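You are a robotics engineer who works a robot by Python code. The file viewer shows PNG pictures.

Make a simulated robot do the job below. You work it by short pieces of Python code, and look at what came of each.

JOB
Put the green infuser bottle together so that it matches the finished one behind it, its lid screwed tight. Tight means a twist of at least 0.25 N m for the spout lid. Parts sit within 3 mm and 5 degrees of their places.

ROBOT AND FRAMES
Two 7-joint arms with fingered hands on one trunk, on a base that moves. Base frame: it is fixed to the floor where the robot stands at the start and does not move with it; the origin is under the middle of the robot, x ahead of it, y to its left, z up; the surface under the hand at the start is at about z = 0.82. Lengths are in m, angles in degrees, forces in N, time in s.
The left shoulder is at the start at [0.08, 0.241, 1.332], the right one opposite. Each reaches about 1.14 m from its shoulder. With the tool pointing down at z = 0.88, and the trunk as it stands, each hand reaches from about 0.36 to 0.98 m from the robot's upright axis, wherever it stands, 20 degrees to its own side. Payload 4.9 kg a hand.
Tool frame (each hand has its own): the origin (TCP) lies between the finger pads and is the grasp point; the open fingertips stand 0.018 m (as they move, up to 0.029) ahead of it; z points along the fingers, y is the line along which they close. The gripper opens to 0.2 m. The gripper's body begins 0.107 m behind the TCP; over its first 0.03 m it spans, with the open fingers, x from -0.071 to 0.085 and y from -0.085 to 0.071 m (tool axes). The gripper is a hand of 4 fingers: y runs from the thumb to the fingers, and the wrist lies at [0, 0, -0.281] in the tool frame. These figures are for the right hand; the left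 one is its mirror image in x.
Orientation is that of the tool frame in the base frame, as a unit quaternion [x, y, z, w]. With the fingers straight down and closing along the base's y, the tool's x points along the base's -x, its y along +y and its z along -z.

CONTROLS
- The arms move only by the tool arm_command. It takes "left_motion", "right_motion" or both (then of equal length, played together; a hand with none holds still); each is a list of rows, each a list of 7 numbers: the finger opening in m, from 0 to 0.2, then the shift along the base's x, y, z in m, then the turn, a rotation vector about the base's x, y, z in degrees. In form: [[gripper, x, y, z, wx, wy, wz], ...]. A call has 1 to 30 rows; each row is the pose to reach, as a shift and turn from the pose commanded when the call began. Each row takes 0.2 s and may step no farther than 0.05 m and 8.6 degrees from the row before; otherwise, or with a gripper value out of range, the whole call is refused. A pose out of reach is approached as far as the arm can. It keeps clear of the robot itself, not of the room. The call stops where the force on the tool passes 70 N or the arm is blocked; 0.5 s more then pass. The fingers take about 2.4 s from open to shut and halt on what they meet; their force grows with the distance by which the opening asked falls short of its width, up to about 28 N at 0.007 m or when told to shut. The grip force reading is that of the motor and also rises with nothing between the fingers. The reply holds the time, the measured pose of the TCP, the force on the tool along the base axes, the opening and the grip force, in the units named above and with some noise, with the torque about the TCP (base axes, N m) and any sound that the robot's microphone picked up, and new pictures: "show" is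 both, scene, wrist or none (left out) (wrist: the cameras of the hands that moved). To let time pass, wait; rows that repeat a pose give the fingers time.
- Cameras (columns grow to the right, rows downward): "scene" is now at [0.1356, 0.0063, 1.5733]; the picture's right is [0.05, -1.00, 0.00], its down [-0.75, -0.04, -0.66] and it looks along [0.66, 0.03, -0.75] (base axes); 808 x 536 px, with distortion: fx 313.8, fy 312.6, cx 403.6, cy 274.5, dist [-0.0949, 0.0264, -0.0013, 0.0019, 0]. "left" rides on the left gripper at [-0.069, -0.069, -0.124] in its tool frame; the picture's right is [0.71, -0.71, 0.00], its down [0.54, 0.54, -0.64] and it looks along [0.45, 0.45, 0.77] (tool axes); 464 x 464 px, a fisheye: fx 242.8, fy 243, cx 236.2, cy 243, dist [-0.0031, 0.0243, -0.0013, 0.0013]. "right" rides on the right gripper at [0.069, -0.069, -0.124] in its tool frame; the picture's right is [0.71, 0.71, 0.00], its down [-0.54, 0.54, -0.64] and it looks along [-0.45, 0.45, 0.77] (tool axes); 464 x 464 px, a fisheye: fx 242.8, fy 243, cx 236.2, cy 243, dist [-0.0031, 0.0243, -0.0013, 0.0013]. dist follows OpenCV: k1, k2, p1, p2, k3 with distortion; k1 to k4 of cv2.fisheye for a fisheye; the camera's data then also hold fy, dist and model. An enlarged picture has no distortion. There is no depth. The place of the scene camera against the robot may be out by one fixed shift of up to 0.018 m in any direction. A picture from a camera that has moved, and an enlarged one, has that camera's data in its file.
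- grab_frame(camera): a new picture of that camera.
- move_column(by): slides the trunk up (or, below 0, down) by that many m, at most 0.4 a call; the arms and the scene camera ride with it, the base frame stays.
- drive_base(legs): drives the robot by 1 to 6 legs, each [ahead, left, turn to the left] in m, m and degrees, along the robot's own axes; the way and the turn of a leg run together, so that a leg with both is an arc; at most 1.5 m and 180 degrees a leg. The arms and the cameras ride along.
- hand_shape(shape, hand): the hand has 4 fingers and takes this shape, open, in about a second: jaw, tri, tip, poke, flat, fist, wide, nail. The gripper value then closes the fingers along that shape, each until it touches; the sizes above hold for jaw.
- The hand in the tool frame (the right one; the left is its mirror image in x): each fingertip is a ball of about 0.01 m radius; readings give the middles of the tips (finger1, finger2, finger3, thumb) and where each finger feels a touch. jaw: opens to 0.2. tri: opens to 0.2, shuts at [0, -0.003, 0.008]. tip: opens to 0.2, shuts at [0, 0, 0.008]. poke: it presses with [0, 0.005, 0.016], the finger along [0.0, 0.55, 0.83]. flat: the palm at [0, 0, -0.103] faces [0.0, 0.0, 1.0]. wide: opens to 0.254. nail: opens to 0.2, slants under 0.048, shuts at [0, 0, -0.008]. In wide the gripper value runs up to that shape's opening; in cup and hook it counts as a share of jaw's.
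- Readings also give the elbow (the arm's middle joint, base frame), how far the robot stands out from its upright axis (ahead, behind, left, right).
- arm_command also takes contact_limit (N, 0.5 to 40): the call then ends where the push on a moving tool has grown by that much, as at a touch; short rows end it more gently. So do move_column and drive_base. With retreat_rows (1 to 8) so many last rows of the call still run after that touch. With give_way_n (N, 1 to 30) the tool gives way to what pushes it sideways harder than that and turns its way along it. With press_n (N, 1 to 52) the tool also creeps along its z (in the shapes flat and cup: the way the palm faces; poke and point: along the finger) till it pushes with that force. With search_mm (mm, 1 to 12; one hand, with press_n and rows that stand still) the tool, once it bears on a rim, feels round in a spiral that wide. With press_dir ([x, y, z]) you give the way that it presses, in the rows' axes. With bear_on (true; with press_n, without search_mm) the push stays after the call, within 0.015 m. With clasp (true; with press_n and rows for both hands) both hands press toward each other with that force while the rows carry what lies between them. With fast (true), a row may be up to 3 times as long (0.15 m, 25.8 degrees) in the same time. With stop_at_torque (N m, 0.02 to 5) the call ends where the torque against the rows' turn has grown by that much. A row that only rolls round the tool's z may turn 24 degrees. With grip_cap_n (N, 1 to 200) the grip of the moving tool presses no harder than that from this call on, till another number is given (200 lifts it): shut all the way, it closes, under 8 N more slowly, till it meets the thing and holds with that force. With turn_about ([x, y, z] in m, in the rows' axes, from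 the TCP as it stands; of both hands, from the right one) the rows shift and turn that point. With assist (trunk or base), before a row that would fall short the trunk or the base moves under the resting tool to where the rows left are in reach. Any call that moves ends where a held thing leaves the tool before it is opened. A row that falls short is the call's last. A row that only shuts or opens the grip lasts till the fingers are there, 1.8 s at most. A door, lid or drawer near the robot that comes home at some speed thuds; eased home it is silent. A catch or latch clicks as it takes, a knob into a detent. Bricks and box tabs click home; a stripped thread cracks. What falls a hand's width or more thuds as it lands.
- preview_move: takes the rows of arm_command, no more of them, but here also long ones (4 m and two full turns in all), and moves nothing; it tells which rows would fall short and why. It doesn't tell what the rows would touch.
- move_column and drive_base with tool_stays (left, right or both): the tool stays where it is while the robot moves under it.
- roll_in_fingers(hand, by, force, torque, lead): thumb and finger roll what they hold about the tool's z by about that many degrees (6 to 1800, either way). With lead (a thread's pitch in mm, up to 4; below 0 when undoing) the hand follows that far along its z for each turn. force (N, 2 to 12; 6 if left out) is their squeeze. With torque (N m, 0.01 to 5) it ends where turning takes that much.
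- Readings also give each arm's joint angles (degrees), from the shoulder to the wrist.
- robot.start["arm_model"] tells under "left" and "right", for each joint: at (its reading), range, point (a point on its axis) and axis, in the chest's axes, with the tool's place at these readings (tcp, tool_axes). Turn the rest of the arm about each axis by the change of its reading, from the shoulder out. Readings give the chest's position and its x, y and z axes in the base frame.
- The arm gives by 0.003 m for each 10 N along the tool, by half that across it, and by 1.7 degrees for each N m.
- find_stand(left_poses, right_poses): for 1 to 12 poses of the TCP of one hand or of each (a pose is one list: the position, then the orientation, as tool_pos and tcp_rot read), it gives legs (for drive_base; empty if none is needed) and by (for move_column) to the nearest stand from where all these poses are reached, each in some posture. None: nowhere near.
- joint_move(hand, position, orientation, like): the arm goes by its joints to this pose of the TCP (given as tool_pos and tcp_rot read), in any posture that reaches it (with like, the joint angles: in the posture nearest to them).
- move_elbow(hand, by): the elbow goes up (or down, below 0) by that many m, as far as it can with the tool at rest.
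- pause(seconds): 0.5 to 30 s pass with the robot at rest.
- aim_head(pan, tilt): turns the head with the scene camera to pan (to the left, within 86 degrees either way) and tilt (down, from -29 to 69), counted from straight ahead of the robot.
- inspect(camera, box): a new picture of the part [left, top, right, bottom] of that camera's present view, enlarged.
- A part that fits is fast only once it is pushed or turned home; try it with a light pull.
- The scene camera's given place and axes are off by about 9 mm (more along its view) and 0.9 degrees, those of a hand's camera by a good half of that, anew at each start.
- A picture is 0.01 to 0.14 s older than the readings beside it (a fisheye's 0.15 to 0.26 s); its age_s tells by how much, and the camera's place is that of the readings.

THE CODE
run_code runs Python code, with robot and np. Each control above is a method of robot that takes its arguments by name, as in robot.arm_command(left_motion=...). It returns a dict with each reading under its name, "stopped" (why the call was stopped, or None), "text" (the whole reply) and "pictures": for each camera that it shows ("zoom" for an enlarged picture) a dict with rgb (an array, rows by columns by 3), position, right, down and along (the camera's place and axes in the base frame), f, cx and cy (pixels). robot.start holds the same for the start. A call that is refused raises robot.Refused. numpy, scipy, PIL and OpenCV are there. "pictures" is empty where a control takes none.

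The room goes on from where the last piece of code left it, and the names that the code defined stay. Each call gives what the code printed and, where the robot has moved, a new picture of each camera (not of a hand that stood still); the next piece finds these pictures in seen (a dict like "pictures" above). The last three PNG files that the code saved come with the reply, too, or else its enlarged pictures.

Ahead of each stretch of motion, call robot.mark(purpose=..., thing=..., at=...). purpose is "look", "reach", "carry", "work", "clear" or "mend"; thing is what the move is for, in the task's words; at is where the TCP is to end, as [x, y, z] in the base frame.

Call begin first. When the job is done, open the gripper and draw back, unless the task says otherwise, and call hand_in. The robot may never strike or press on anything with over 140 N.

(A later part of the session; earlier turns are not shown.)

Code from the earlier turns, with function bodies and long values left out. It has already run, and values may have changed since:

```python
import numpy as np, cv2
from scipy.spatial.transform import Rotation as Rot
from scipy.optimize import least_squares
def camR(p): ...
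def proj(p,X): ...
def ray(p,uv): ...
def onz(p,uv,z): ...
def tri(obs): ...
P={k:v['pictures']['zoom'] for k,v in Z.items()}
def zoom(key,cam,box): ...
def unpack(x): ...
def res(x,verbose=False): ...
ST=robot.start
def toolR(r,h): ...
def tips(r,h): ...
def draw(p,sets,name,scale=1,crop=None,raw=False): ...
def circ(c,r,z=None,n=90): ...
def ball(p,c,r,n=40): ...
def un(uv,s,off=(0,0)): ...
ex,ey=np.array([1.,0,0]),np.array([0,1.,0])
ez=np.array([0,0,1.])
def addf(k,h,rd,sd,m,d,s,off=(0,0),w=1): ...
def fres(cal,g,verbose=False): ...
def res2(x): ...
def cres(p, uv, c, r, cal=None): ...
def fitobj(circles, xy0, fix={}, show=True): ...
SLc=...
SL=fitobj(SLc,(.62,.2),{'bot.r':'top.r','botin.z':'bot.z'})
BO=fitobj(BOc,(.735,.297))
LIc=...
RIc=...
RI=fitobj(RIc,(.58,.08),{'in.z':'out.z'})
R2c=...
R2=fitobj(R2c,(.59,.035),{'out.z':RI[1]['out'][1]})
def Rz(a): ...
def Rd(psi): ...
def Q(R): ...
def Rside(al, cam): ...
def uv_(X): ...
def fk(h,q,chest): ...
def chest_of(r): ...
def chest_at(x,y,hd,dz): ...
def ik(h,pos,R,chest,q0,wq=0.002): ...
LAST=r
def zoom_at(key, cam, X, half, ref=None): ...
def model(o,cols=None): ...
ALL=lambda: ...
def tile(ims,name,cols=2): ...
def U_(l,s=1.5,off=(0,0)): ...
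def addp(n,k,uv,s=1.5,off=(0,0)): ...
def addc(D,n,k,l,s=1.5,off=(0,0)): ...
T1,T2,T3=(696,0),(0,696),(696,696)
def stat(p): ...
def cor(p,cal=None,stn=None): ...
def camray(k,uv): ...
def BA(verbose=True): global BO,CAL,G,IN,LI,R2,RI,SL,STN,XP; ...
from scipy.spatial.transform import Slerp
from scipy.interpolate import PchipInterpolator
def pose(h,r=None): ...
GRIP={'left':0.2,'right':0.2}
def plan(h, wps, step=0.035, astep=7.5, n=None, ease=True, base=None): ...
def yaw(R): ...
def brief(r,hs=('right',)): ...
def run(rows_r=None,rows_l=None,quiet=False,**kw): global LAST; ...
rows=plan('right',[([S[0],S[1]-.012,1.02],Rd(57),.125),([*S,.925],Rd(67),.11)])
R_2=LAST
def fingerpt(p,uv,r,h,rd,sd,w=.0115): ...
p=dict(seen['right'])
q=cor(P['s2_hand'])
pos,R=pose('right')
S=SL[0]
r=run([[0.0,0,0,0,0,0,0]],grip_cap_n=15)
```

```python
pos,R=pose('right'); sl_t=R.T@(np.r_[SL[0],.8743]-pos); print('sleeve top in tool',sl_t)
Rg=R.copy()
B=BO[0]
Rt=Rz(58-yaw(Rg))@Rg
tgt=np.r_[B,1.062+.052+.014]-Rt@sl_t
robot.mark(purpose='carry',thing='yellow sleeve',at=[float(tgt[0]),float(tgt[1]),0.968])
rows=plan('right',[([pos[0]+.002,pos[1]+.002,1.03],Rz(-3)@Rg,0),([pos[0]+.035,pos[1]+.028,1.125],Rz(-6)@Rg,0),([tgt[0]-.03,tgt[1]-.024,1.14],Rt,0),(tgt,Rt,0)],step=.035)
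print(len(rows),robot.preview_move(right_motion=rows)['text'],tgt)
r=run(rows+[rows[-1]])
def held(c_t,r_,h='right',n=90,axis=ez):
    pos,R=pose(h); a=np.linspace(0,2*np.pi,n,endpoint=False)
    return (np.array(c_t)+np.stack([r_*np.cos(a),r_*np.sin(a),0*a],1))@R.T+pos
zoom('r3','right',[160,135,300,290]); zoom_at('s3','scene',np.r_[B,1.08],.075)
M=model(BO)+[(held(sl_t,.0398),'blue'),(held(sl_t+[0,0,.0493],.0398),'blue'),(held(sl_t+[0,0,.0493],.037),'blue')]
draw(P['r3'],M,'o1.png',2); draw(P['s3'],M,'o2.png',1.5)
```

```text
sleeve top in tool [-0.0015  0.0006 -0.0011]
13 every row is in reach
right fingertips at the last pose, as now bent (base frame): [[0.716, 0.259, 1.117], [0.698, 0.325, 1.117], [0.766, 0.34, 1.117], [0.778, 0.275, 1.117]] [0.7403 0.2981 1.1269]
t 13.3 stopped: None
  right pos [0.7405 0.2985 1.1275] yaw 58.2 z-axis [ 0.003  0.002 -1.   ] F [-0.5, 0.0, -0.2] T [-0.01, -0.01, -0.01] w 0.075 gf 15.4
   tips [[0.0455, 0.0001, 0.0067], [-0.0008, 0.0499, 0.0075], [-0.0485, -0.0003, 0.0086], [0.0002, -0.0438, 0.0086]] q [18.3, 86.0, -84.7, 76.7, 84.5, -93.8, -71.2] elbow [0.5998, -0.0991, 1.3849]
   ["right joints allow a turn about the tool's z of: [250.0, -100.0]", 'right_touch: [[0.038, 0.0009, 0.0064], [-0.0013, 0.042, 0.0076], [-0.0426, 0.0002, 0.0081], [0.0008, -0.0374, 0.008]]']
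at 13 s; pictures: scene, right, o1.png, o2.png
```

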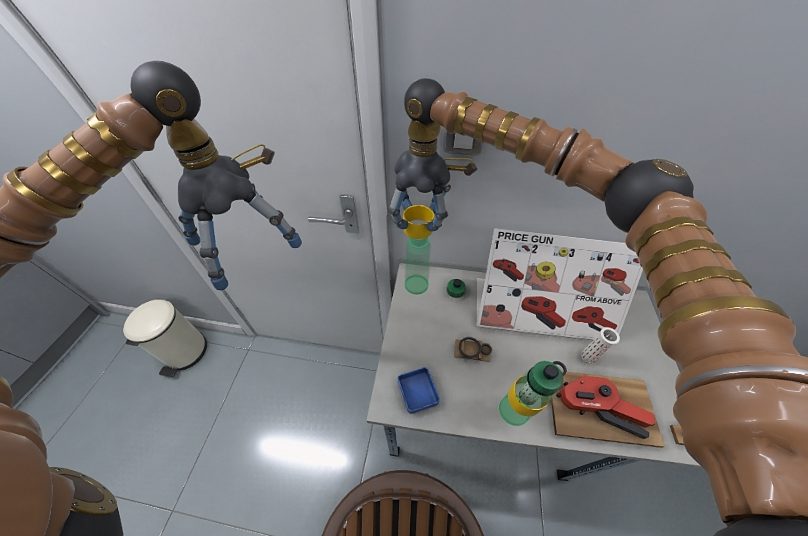

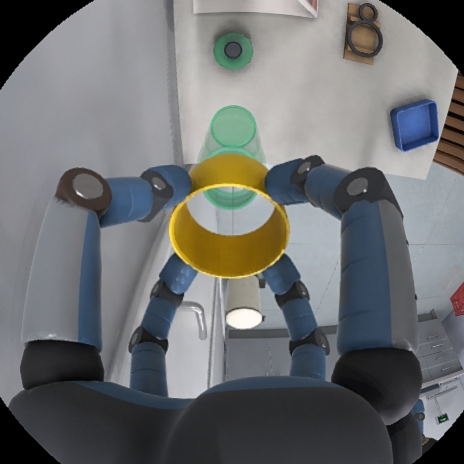

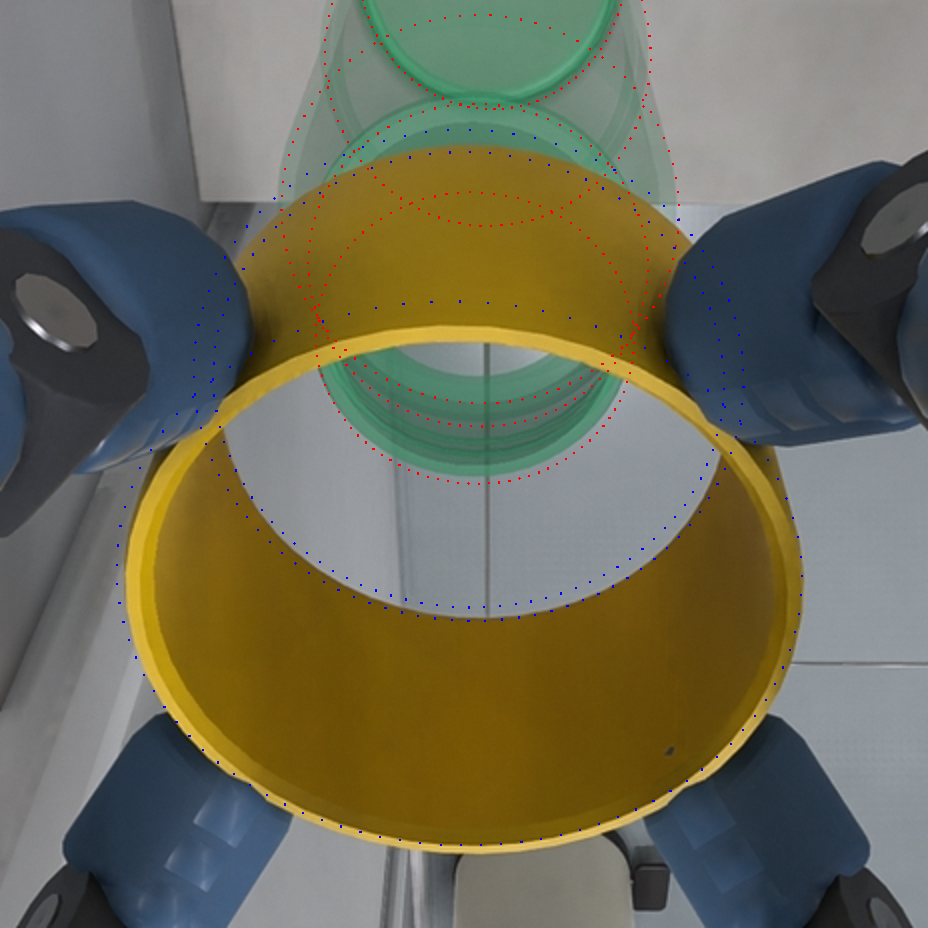

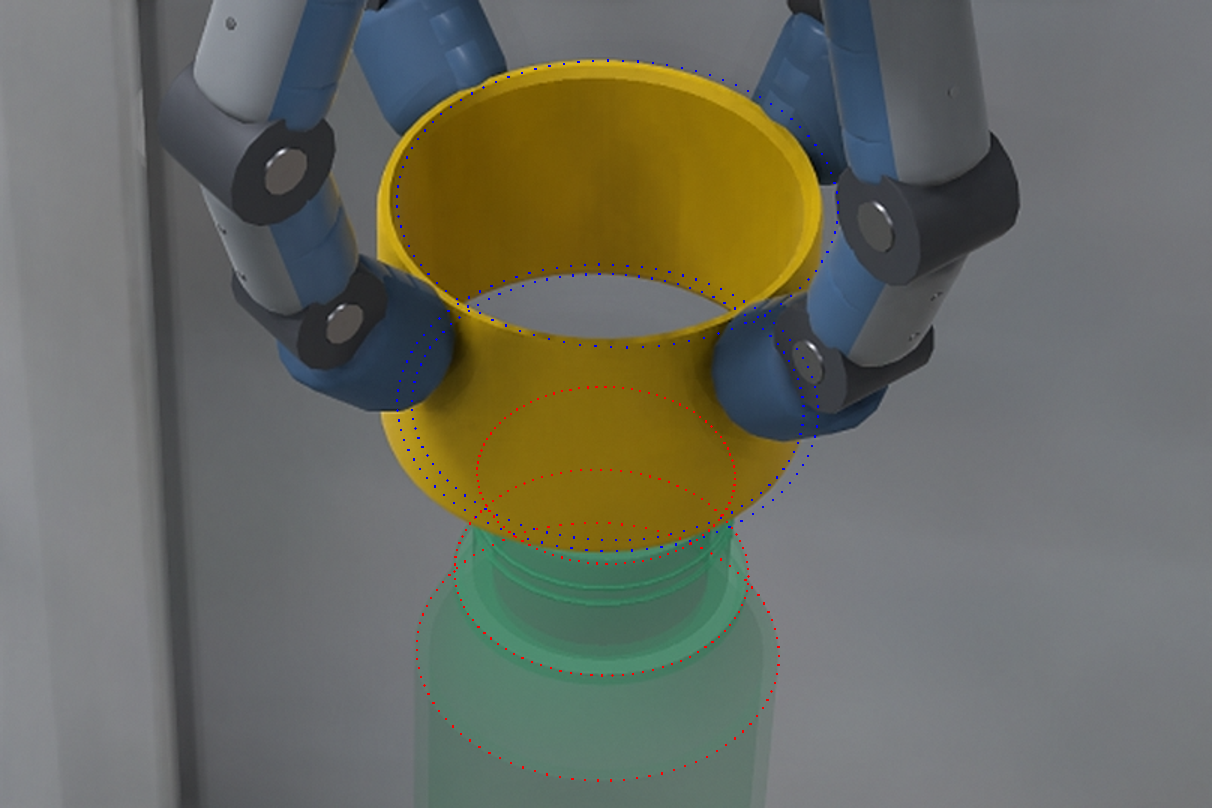

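```python
def fitax(obs,c0,tilt_sig=5.,show=True,zfix=None):
    # obs: (pic, uvs, radius, offset along the part's up axis); gives centre and up axis
    pre=[(cor(P[k])['position'],ray(cor(P[k]),uv),r_,dz) for k,uv,r_,dz in obs]
    def f(x,rep=None):
        R=Rot.from_rotvec(np.radians([x[3],x[4],0])).as_matrix(); c=x[:3]/1000; out=[x[3:5]/tilt_sig]
        if zfix is not None: out.append([(x[2]-zfix*1000)/.3])
        for o,d,r_,dz in pre:
            o=R.T@(o-c); d=d@R; Xp=o+d*((dz-o[2])/d[:,2])[:,None]; nn=np.linalg.norm(Xp[:,:2],axis=1); u=Xp[:,:2]/nn[:,None]
            du=(d[:,:2]*u).sum(1); e=(nn-r_)*np.abs(d[:,2])/np.hypot(d[:,2],du); out.append(e/.0003)
            if rep is not None: rep.append(np.round(e*1000,1))
        return np.concatenate(out)
    s=least_squares(f,np.r_[np.array(c0)*1000,0,0],loss='soft_l1'); rep=[]; f(s.x,rep)
    ax=Rot.from_rotvec(np.radians([s.x[3],s.x[4],0])).apply(ez); c=s.x[:3]/1000
    if show: print('centre',c,'axis',ax,'tilt %.2f'%np.degrees(np.arccos(ax[2])),[ (o[0],float(np.sqrt(np.mean(e**2)).round(2))) for o,e in zip(obs,rep)])
    return c,ax
pos,R=pose('right')
c,ax=fitax([('r3',U_([(465,325),(125,575),(803,580),(480,854),(300,363),(630,362),(170,715),(775,690)],2),.0398,0),
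            ('r3',U_([(470,146),(320,186),(620,187)],2),.0398,-.0493),('r3',U_([(478,618),(300,565),(650,563)],2),.037,-.0493),
            ('s3',U_([(605,59),(377,205),(822,212),(610,347),(500,325),(720,322),(420,120)]),.0398,0),
            ('s3',U_([(605,552),(470,523),(740,518)]),.0398,-.0493),('s3',U_([(600,273),(500,293),(700,294)]),.037,-.0493)],pos)
print('in tool',R.T@(c-pos),R.T@ax)
cb,_=fitax([('r3',U_([(480,474),(350,413),(600,410)],2),.0247,0),('r3',U_([(480,92)],2),.0362,-.0474),('s3',U_([(603,676),(454,565),(749,575)]),.0289,-.0258),('s3',U_([(603,782),(414,650),(779,655)]),.0362,-.0474)],np.r_[B,1.062],tilt_sig=.01,zfix=1.0618)
print('offset of the sleeve bottom from the bottle axis',(c-ax*.05)[:2]-cb[:2],(c-ax*.05)[:2]-B)
```

```text
centre [0.7397 0.3025 1.1288] axis [-0.0059  0.0083  0.9999] tilt 0.58 [('r3', 0.39), ('r3', 0.22), ('r3', 0.87), ('s3', 0.55), ('s3', 0.43), ('s3', 0.33)]
in tool [-0.003   0.0028 -0.0013] [-0.0074  0.0075 -0.9999]
centre [0.7407 0.2998 1.0614] axis [ 0. -0.  1.] tilt 0.00 [('r3', 1.48), ('r3', 11.8), ('s3', 0.1), ('s3', 0.36)]
offset of the sleeve bottom from the bottle axis [-0.0008  0.0023] [-0.0006  0.0024]
at 13 s; pictures: none, as the robot has not moved
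```

```python
sl_t=R.T@(c-pos); sl_ax=R.T@ax
def align(axw): # rotation that brings axw upright
    v=np.cross(axw,ez); return Rot.from_rotvec(v).as_matrix()
Rt=align(0.6*ax+0.4*ez)@R
tgt=np.r_[B,1.076]-Rt@sl_t
r=run(plan('right',[(np.r_[tgt[:2],1.11],Rt,0),(tgt,Rt,0)],step=.016))
pos,R=pose('right'); print('sleeve top',pos+R@sl_t,'axis',R@sl_ax,'bottle',B)
zoom('r4','right',[160,135,300,290]); zoom_at('s4','scene',np.r_[B,1.04],.075)
M=model(BO)+[(held(sl_t,.0398),'blue'),(held(sl_t-sl_ax*.0493,.0398),'blue'),(held(sl_t-sl_ax*.0493,.037),'blue')]
draw(P['r4'],M,'o1.png',2); draw(P['s4'],M,'o2.png',1.5)
```

```text
t 14.8 stopped: None
  right pos [0.7424 0.2975 1.0709] yaw 58.2 z-axis [ 0.001  0.01  -1.   ] F [-0.5, 0.1, -0.3] T [-0.01, 0.0, 0.02] w 0.0744 gf 15.0
   tips [[0.0455, 0.0001, 0.0067], [-0.0008, 0.0499, 0.0075], [-0.0485, -0.0003, 0.0086], [0.0002, -0.0438, 0.0086]] q [18.7, 82.3, -87.0, 76.3, 81.7, -90.3, -71.9] elbow [0.5977, -0.102, 1.3543]
   ["right joints allow a turn about the tool's z of: [250.0, -100.0]", 'right_touch: [[0.0386, 0.0006, 0.0071], [0.0005, 0.0424, 0.0076], [-0.0413, -0.0006, 0.0082], [0.0013, -0.0376, 0.007]]']
sleeve top [0.7416 0.3015 1.0723] axis [-0.0038  0.0003  1.    ] bottle [0.7406 0.2998]
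at 15 s; pictures: scene, right, o1.png, o2.png
```

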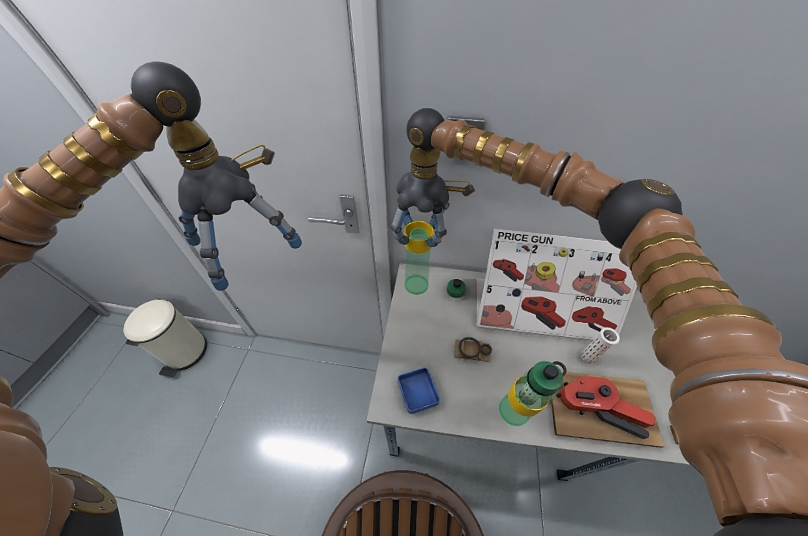

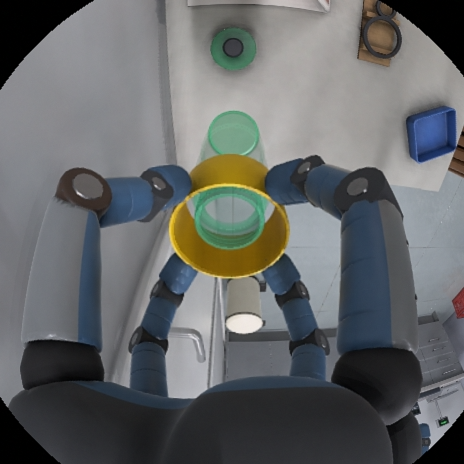

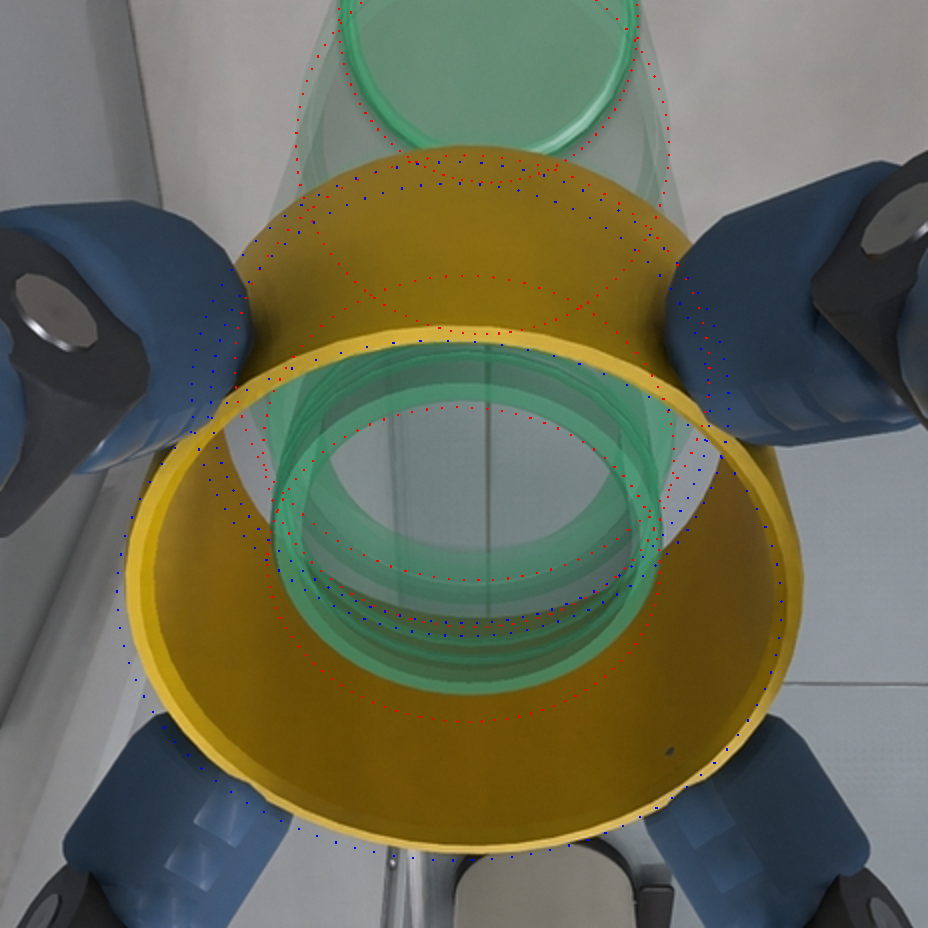

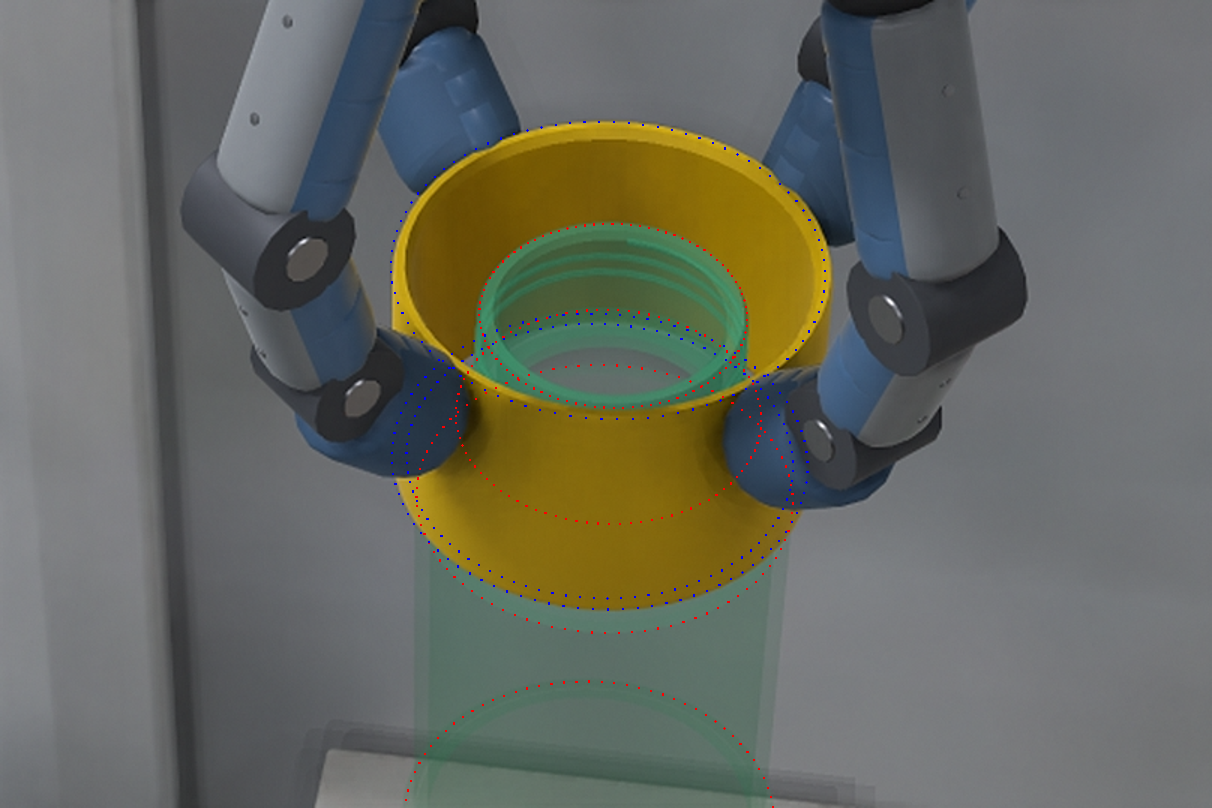

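```python
CAMT={'right':np.array([.069,-.069,-.124]),'left':np.array([-.069,-.069,-.124])}
def cam_in_tool(p,r,h): pos,R=pose(h,r); return R.T@(p['position']-pos), camR(p)@R
for k,rr in [('0right',ST),('r2_sl',R_2),('r4',LAST)]:
    a,b=cam_in_tool(P[k],rr,'right'); print(k,a,b[2])
CT={h:cam_in_tool(P['0'+h],ST,h) for h in ('left','right')}
def pose_from_pic(p):
    h=p['cam']; a,b=CT[h]; R=camR(p).T@b; return p['position']-R@a,R
for k in ['r3','r4']: pp,RR=pose_from_pic(P[k]); print(k,pp,RR[:,2],yaw(RR))
g=robot.grab_frame(camera='right'); print(g.keys(),g['text']); p=dict(g['pictures']['right']); p['cam']='right'; print(pose_from_pic(p)[0],pose_from_pic(dict(seen['right'],cam='right'))[0])
pp,RR=pose_from_pic(P['r4'])
c,ax=fitax([('r4',U_([(465,325),(125,575),(803,580),(480,854),(300,363),(630,362),(170,715),(775,690)],2),.0398,0),
            ('r4',U_([(470,146),(320,186),(620,187)],2),.0398,-.0493),('r4',U_([(478,618)],2),.037,-.0493),
            ('s4',U_([(610,121),(392,270),(831,275),(615,418),(500,394),(720,396),(440,174)]),.0398,0),
            ('s4',U_([(610,611),(470,568),(750,565)]),.0398,-.0493)],pp)
cb,_=fitax([('r4',U_([(465,383),(275,540),(662,540),(472,695),(340,418),(600,425)],2),.0247,0),('s4',U_([(610,222),(478,318),(747,322)]),.0247,0)],np.r_[B,1.062],tilt_sig=.01)
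print('offset',(c-ax*.05)[:2]-cb[:2], RR.T@(c-pp))
```

```text
0right [ 0.0698 -0.0688 -0.1235] [-0.4572  0.4554  0.7639]
r2_sl [ 0.0675 -0.0696 -0.1241] [-0.4541  0.4562  0.7653]
r4 [ 0.0712 -0.0689 -0.1248] [-0.4547  0.4538  0.7664]
r3 [0.7411 0.2997 1.1264] [ 0.0044 -0.0004 -1.    ] 58.293112596381896
r4 [0.7418 0.2957 1.0719] [ 0.0024  0.0062 -1.    ] 58.22644752678352
dict_keys(['stopped', 'text', 'taken', 'pictures']) taken
[0.7418 0.2957 1.0719] [0.7418 0.2957 1.0719]
centre [0.7405 0.2991 1.074 ] axis [-0.0048  0.0089  0.9999] tilt 0.58 [('r4', 0.52), ('r4', 0.33), ('r4', 0.4), ('s4', 0.98), ('s4', 0.93)]
centre [0.7404 0.2989 1.0574] axis [-0. -0.  1.] tilt 0.00 [('r4', 0.19), ('s4', 2.41)]
offset [ 0.0004 -0.0002] [-0.0023  0.0029 -0.0021]
at 15 s; pictures: none, as the robot has not moved
```

```python
def line(d,n,g,rv=(0,0,0)): return [[g]+[float(a)*(i+1)/n for a in d]+[float(a)*(i+1)/n for a in rv] for i in range(n)]
r=run(line([0,0,-.110],22,0.0),contact_limit=4)
zoom('r5','right',[120,120,340,380]); zoom_at('s5','scene',np.r_[B,.95],.13)
draw(P['s5'],model(BO)+[(circ(B,.0398,.969),'blue')],'o2.png',1.5)
```

```text
t 19.9 stopped: stopped in row 22 (right hand): the force on the tool changed by as much as was asked; the commanded pose now lies on the row's line, as far along as the tool got
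  right pos [0.7423 0.295  0.9672] yaw 58.2 z-axis [ 0.004  0.009 -1.   ] F [-0.4, -0.9, 1.0] T [-0.05, -0.1, 0.05] w 0.0743 gf 15.0
   tips [[0.0456, 0.0009, 0.0083], [-0.0008, 0.0499, 0.0075], [-0.0485, -0.0003, 0.0086], [0.0002, -0.0438, 0.0086]] q [17.8, 75.7, -91.5, 72.5, 76.7, -83.6, -73.7] elbow [0.584, -0.0918, 1.3019]
   ["right joints allow a turn about the tool's z of: [310.0, -90.0]", 'heard: snap', "stopped in row 22 (right hand): the force on the tool changed by as much as was asked; the commanded pose now lies on the row's line, as far along as the tool got", 'right_touch: [[0.0367, 0.0016, 0.0077], [-0.0013, 0.0415, 0.0084], [-0.0415, 0.0, 0.0073], [0.0012, -0.0389, 0.0076]]']
at 20 s; pictures: scene, right, o2.png
```

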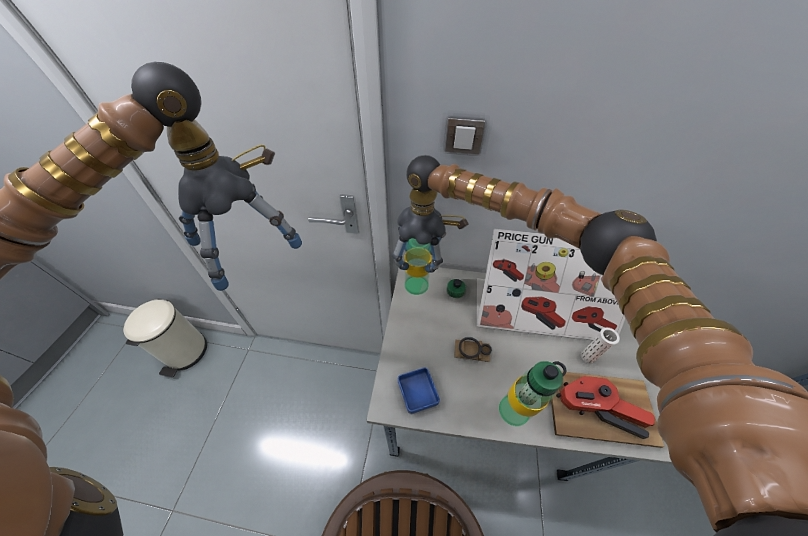

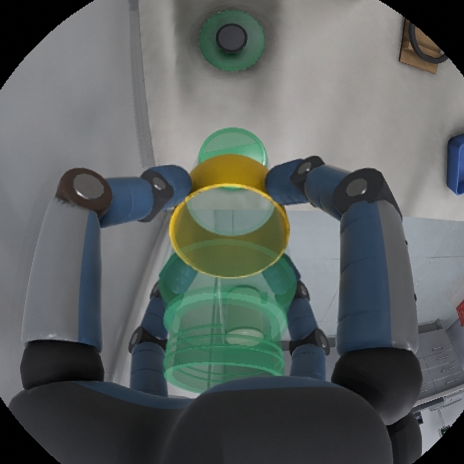

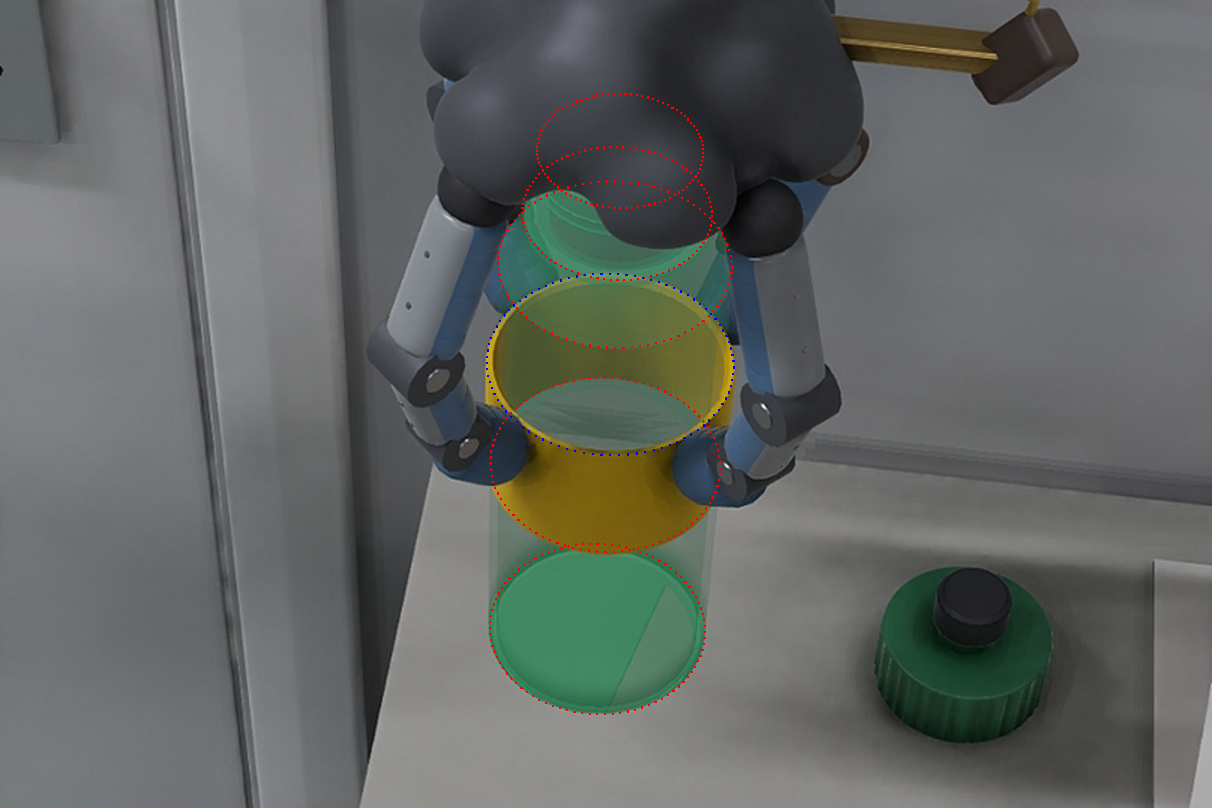

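```python
pos,R=pose('right')
robot.mark(purpose='clear',thing='yellow sleeve',at=[float(B[0]),float(B[1]),1.105])
r=run([[.104,0,0,0,0,0,0]],quiet=True)
r=run(plan('right',[(np.r_[B,1.0],Rd(58),.104),(np.r_[B,1.105],Rd(58),.104)],step=.035))
RC=RI[0]; ang=np.degrees(np.arctan2(*(R2[0]-RI[0])[::-1])); print('loop direction',ang)
robot.mark(purpose='reach',thing='carry loop',at=[float(RC[0]),float(RC[1]),.851])
rows=plan('right',[([.675,.215,1.105],Rd(76),.14),([.595,.105,1.06],Rd(98),.19),([*RC,1.0],Rd(ang+180),.2)],step=.04)
print(robot.preview_move(right_motion=rows)['text'])
r=run(rows)
LAST=robot.hand_shape(shape='tip',hand='right'); brief(LAST)
```

```text
t 23.6 stopped: None
  right pos [0.7364 0.2997 1.1022] yaw 57.7 z-axis [-0.004 -0.002 -1.   ] F [-0.6, 0.9, 0.1] T [0.0, 0.02, 0.01] w 0.1032 gf 0.0
   tips [[0.0612, -0.0002, 0.0083], [-0.0002, 0.0624, 0.0079], [-0.0629, -0.0005, 0.0087], [-0.0002, -0.0605, 0.0075]] q [18.1, 83.7, -85.4, 76.6, 82.8, -92.9, -70.7] elbow [0.5991, -0.0939, 1.3712]
   ["right joints allow a turn about the tool's z of: [250.0, -100.0]"]
loop direction -77.09968815818154
every row is in reach
right fingertips at the last pose, as now bent (base frame): [[0.593, 0.021, 0.994], [0.519, 0.066, 0.994], [0.565, 0.141, 0.994], [0.639, 0.094, 0.994]]
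t 26.7 stopped: None
  right pos [0.5802 0.0799 1.0007] yaw 102.7 z-axis [-0.002  0.001 -1.   ] F [0.2, -1.1, -0.3] T [-0.01, 0.01, 0.01] w 0.1981 gf 0.0
   tips [[0.11, 0.0007, 0.0081], [0.0006, 0.1103, 0.0081], [-0.1097, -0.0002, 0.0083], [0.0006, -0.109, 0.0077]] q [50.3, 77.1, -100.1, 121.3, 73.7, -88.2, -101.5] elbow [0.5467, -0.3338, 1.3081]
   ["right joints allow a turn about the tool's z of: [280.0, -70.0]"]
t 27.6 stopped: None
  right pos [0.5802 0.0799 1.0008] yaw 102.7 z-axis [-0.002  0.001 -1.   ] F [-0.3, 0.4, 0.7] T [0.02, -0.03, 0.03] w 0.1999 gf 0.0
   tips [[0.1428, 0.0003, -0.0108], [0.0006, 0.1103, 0.0081], [-0.1454, 0.0, -0.0116], [0.0006, -0.109, 0.0077]] q [50.3, 77.1, -100.1, 121.3, 73.7, -88.2, -101.5] elbow [0.5467, -0.3338, 1.3081]
at 28 s; pictures: scene, right
```

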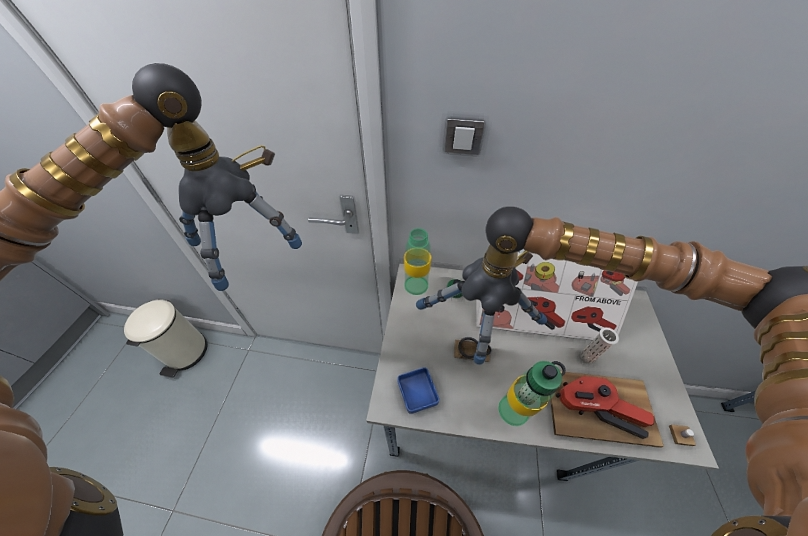

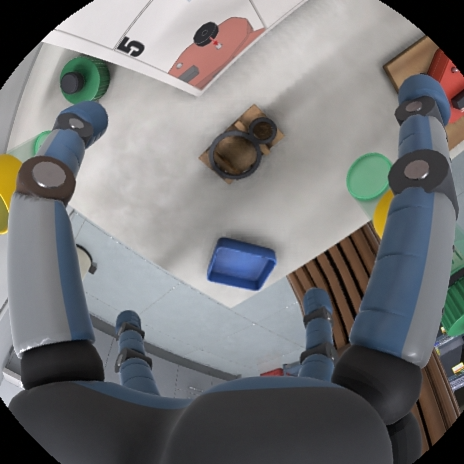

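```python
zoom('r6','right',[185,92,300,200]); zoom('s6','scene',[405,245,565,375]); zoom('s6b','scene',[390,222,450,298])
print(pose_from_pic(P['r6'])[0],yaw(pose_from_pic(P['r6'])[1]),pose('right')[0])
draw(P['r6'],ALL(),'o1.png',2)
draw(P['s6'],ALL()+[(ball(P['s6'],t,.01),'yellow') for t in tips(LAST,'right')],'o2.png',1.5)
draw(P['s6b'],model(BO)+[(circ(B,.0398,.969),'blue')],'o3.png',1.5)
```

```text
[0.5824 0.081  1.0012] 102.87777922706026 [0.5802 0.0799 1.0008]
at 28 s; pictures: o1.png, o2.png, o3.png
```

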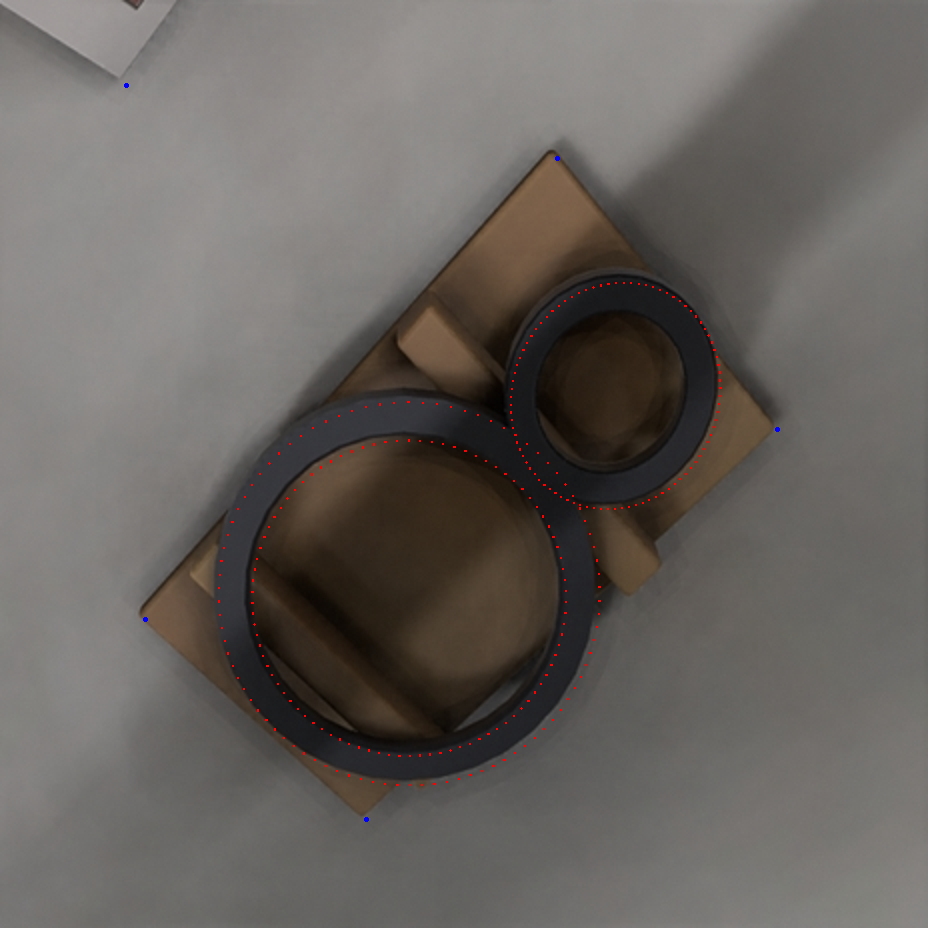

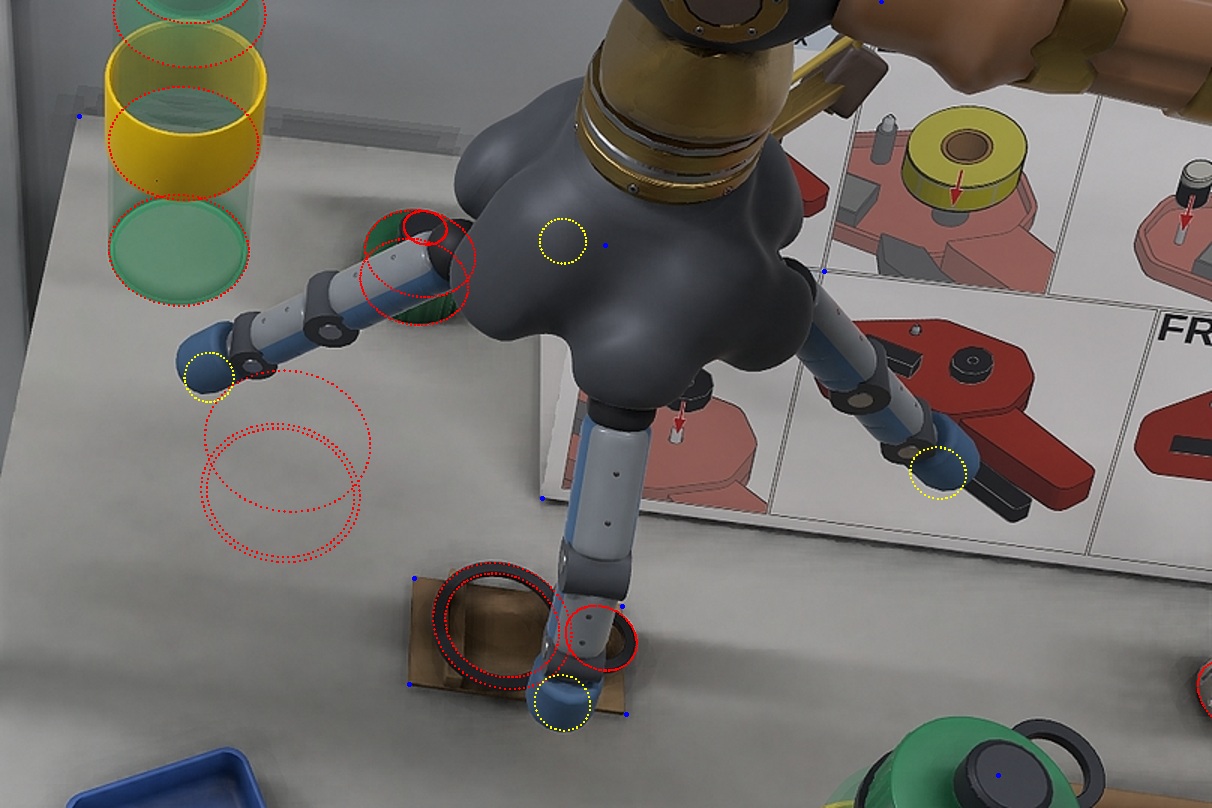

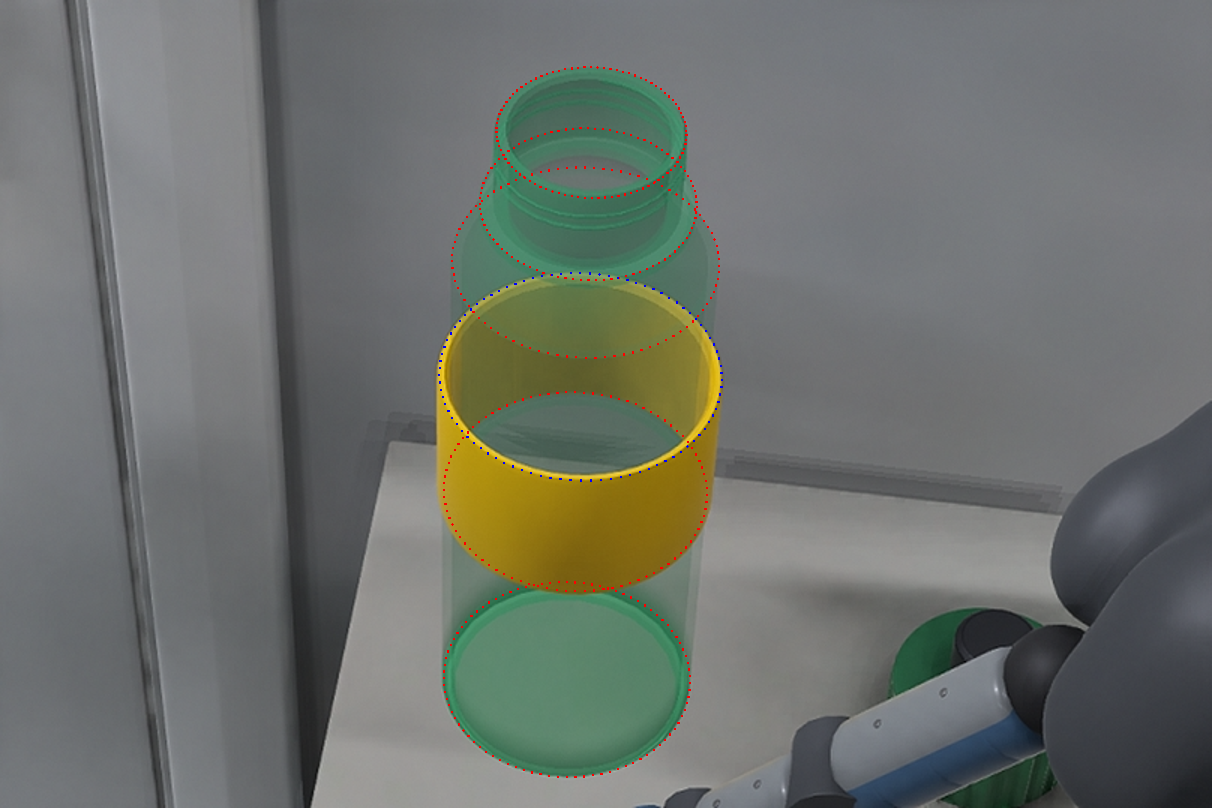

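```python
CMD={'right':(np.array([.5802,.0802,1.0015]),Rd(102.8)),'left':(np.array([.4356,.580,1.2145]),pose('left')[1])}
_plan=plan
def plan(h,wps,**kw): return _plan(h,wps,base=CMD[h],**kw)
def run(rows_r=None,rows_l=None,quiet=False,gain=.25,**kw):
    global LAST
    a={}
    if rows_r is not None: a['right_motion']=rows_r; GRIP['right']=rows_r[-1][0]
    if rows_l is not None: a['left_motion']=rows_l; GRIP['left']=rows_l[-1][0]
    LAST=robot.arm_command(**a,**kw); hs=[]
    for h,rows in (('right',rows_r),('left',rows_l)):
        if rows is None: continue
        hs.append(h); pm,Rm=pose(h); p,R=CMD[h]
        p=p+np.array(rows[-1][1:4]); R=Rot.from_rotvec(np.radians(rows[-1][4:7])).as_matrix()@R
        if LAST['stopped'] or kw.get('press_n'): CMD[h]=(pm,Rm)
        else:
            g=gain if np.linalg.norm(rows[-1][1:4])>.01 else 0
            if not quiet: print('  reading - expected (mm)',np.round((pm-p)*1000,1))
            CMD[h]=(p+g*(pm-p),Rot.from_rotvec(g*Rot.from_matrix(Rm@R.T).as_rotvec()).as_matrix()@R)
    if not quiet: brief(LAST,hs)
    return LAST
AL=-30; dL=np.array([np.cos(np.radians(AL)),np.sin(np.radians(AL)),0]); RL=Rside(AL,'left'); ZL=.938
goal=np.r_[B,ZL]-.007*dL
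sl=Slerp([0,1],Rot.from_matrix([CMD['left'][1],RL])); print('turn',np.degrees(Rot.from_matrix(RL@CMD['left'][1].T).magnitude()))
wps=[([.52,.47,1.04],sl(.6).as_matrix(),.18),(goal-.135*dL+[0,0,.006],RL,.16),(goal-.06*dL,RL,.16),(goal,RL,.16)]
rowsL=plan('left',wps,step=.035); print(len(rowsL),robot.preview_move(left_motion=rowsL)['text'])
q=np.array(LAST['left_joint angles']); ch=chest_of(LAST)
for row in rowsL[::2]+[rowsL[-1]]:
    p=CMD['left'][0]+row[1:4]; R=Rot.from_rotvec(np.radians(row[4:7])).as_matrix()@CMD['left'][1]
    q,e,ea,pts=ik('left',p,R,ch,q); tp=p+np.array([[.1,0,0],[-.1,0,0],[0,.1,0],[0,-.1,0]])@R.T
    print(np.round(p,3),np.round(q),round(e,3),np.round(pts[3],2),'lowest tip',round(tp[:,2].min(),3),'to bottle',round(np.linalg.norm(tp[:,:2]-B,axis=1).min(),3))
```

```text
turn 117.7748007305486
22 every row is in reach
left fingertips at the last pose, as now bent (base frame): [[0.779, 0.365, 0.862], [0.701, 0.231, 0.862], [0.701, 0.231, 1.018], [0.779, 0.365, 1.017]]
[0.437 0.577 1.208] [  65.   78.  -71.  117.   89. -110.  141.] 0.0 [0.08 0.75 1.34] lowest tip 1.204 to bottle 0.325
[0.448 0.56  1.174] [  68.   71.  -71.  116.   89. -105.  145.] 0.0 [0.06 0.74 1.28] lowest tip 1.152 to bottle 0.302
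[0.463 0.539 1.137] [ 71.  63. -72. 115.  89. -99. 148.] 0.0 [0.04 0.72 1.22] lowest tip 1.096 to bottle 0.278
[0.482 0.516 1.101] [ 74.  54. -73. 114.  88. -92. 150.] 0.0 [0.02 0.68 1.16] lowest tip 1.044 to bottle 0.255
[0.502 0.491 1.067] [ 78.  44. -76. 113.  86. -85. 152.] 0.0 [0.   0.63 1.1 ] lowest tip 0.997 to bottle 0.236
[0.524 0.465 1.034] [ 83.  33. -79. 111.  84. -79. 151.] 0.0 [-0.01  0.56  1.04] lowest tip 0.956 to bottle 0.22
[0.549 0.436 0.998] [ 90.  20. -83. 108.  83. -74. 148.] 0.0 [-0.02  0.48  1.  ] lowest tip 0.917 to bottle 0.203
[0.578 0.405 0.964] [105.  13. -99. 103.  86. -63. 144.] 0.0 [-0.02  0.41  0.98] lowest tip 0.886 to bottle 0.184
[0.615 0.373 0.944] [ 107.   15. -112.   97.  101.  -43.  137.] 0.0 [-0.03  0.41  0.98] lowest tip 0.873 to bottle 0.16
[0.673 0.339 0.938] [ 107.   -4. -100.   91.   85.  -56.  137.] 0.0 [0.05 0.3  0.97] lowest tip 0.867 to bottle 0.106
[0.724 0.309 0.938] [107. -20. -90.  88.  71. -63. 133.] 0.012 [0.12 0.21 1.  ] lowest tip 0.867 to bottle 0.073
[0.735 0.303 0.938] [107. -22. -90.  87.  69. -63. 132.] 0.015 [0.13 0.2  1.  ] lowest tip 0.867 to bottle 0.071
at 28 s; pictures: scene
```

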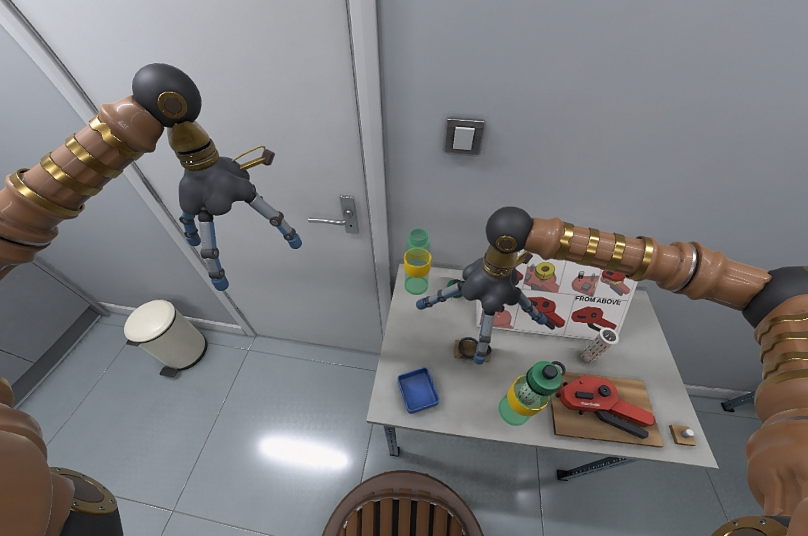

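```python
robot.mark(purpose='reach',thing='green bottle body',at=[float(a) for a in goal])
rowsL=plan('left',wps[:2]+[(goal-.075*dL,RL,.16)],step=.035)
r=run(None,rowsL)
zoom('l7','left',[100,20,370,330])
draw(P['l7'],model(BO)+[(circ(B,.0398,.969),'blue')]+[(ball(P['l7'],t,.01),'yellow') for t in tips(LAST,'left')],'o1.png',2)
```

```text
reading - expected (mm) [-1.5  0.1  2.4]
t 32.8 stopped: None
  left pos [0.6681 0.3409 0.9404] yaw 60.3 z-axis [ 0.867 -0.498 -0.003] F [-0.1, 0.7, -0.2] T [-0.01, -0.02, -0.01] w 0.1581 gf 0.0
   tips [[-0.0883, -0.0001, 0.0094], [0.001, 0.0896, 0.0086], [0.089, 0.0002, 0.0082], [0.0003, -0.0896, 0.0086]] q [84.6, 16.2, -98.8, 92.6, 105.8, -34.2, 135.3] elbow [0.0101, 0.4367, 0.9819]
   ["left joints allow a turn about the tool's z of: [310.0, -70.0]"]
at 33 s; pictures: scene, left, o1.png
```

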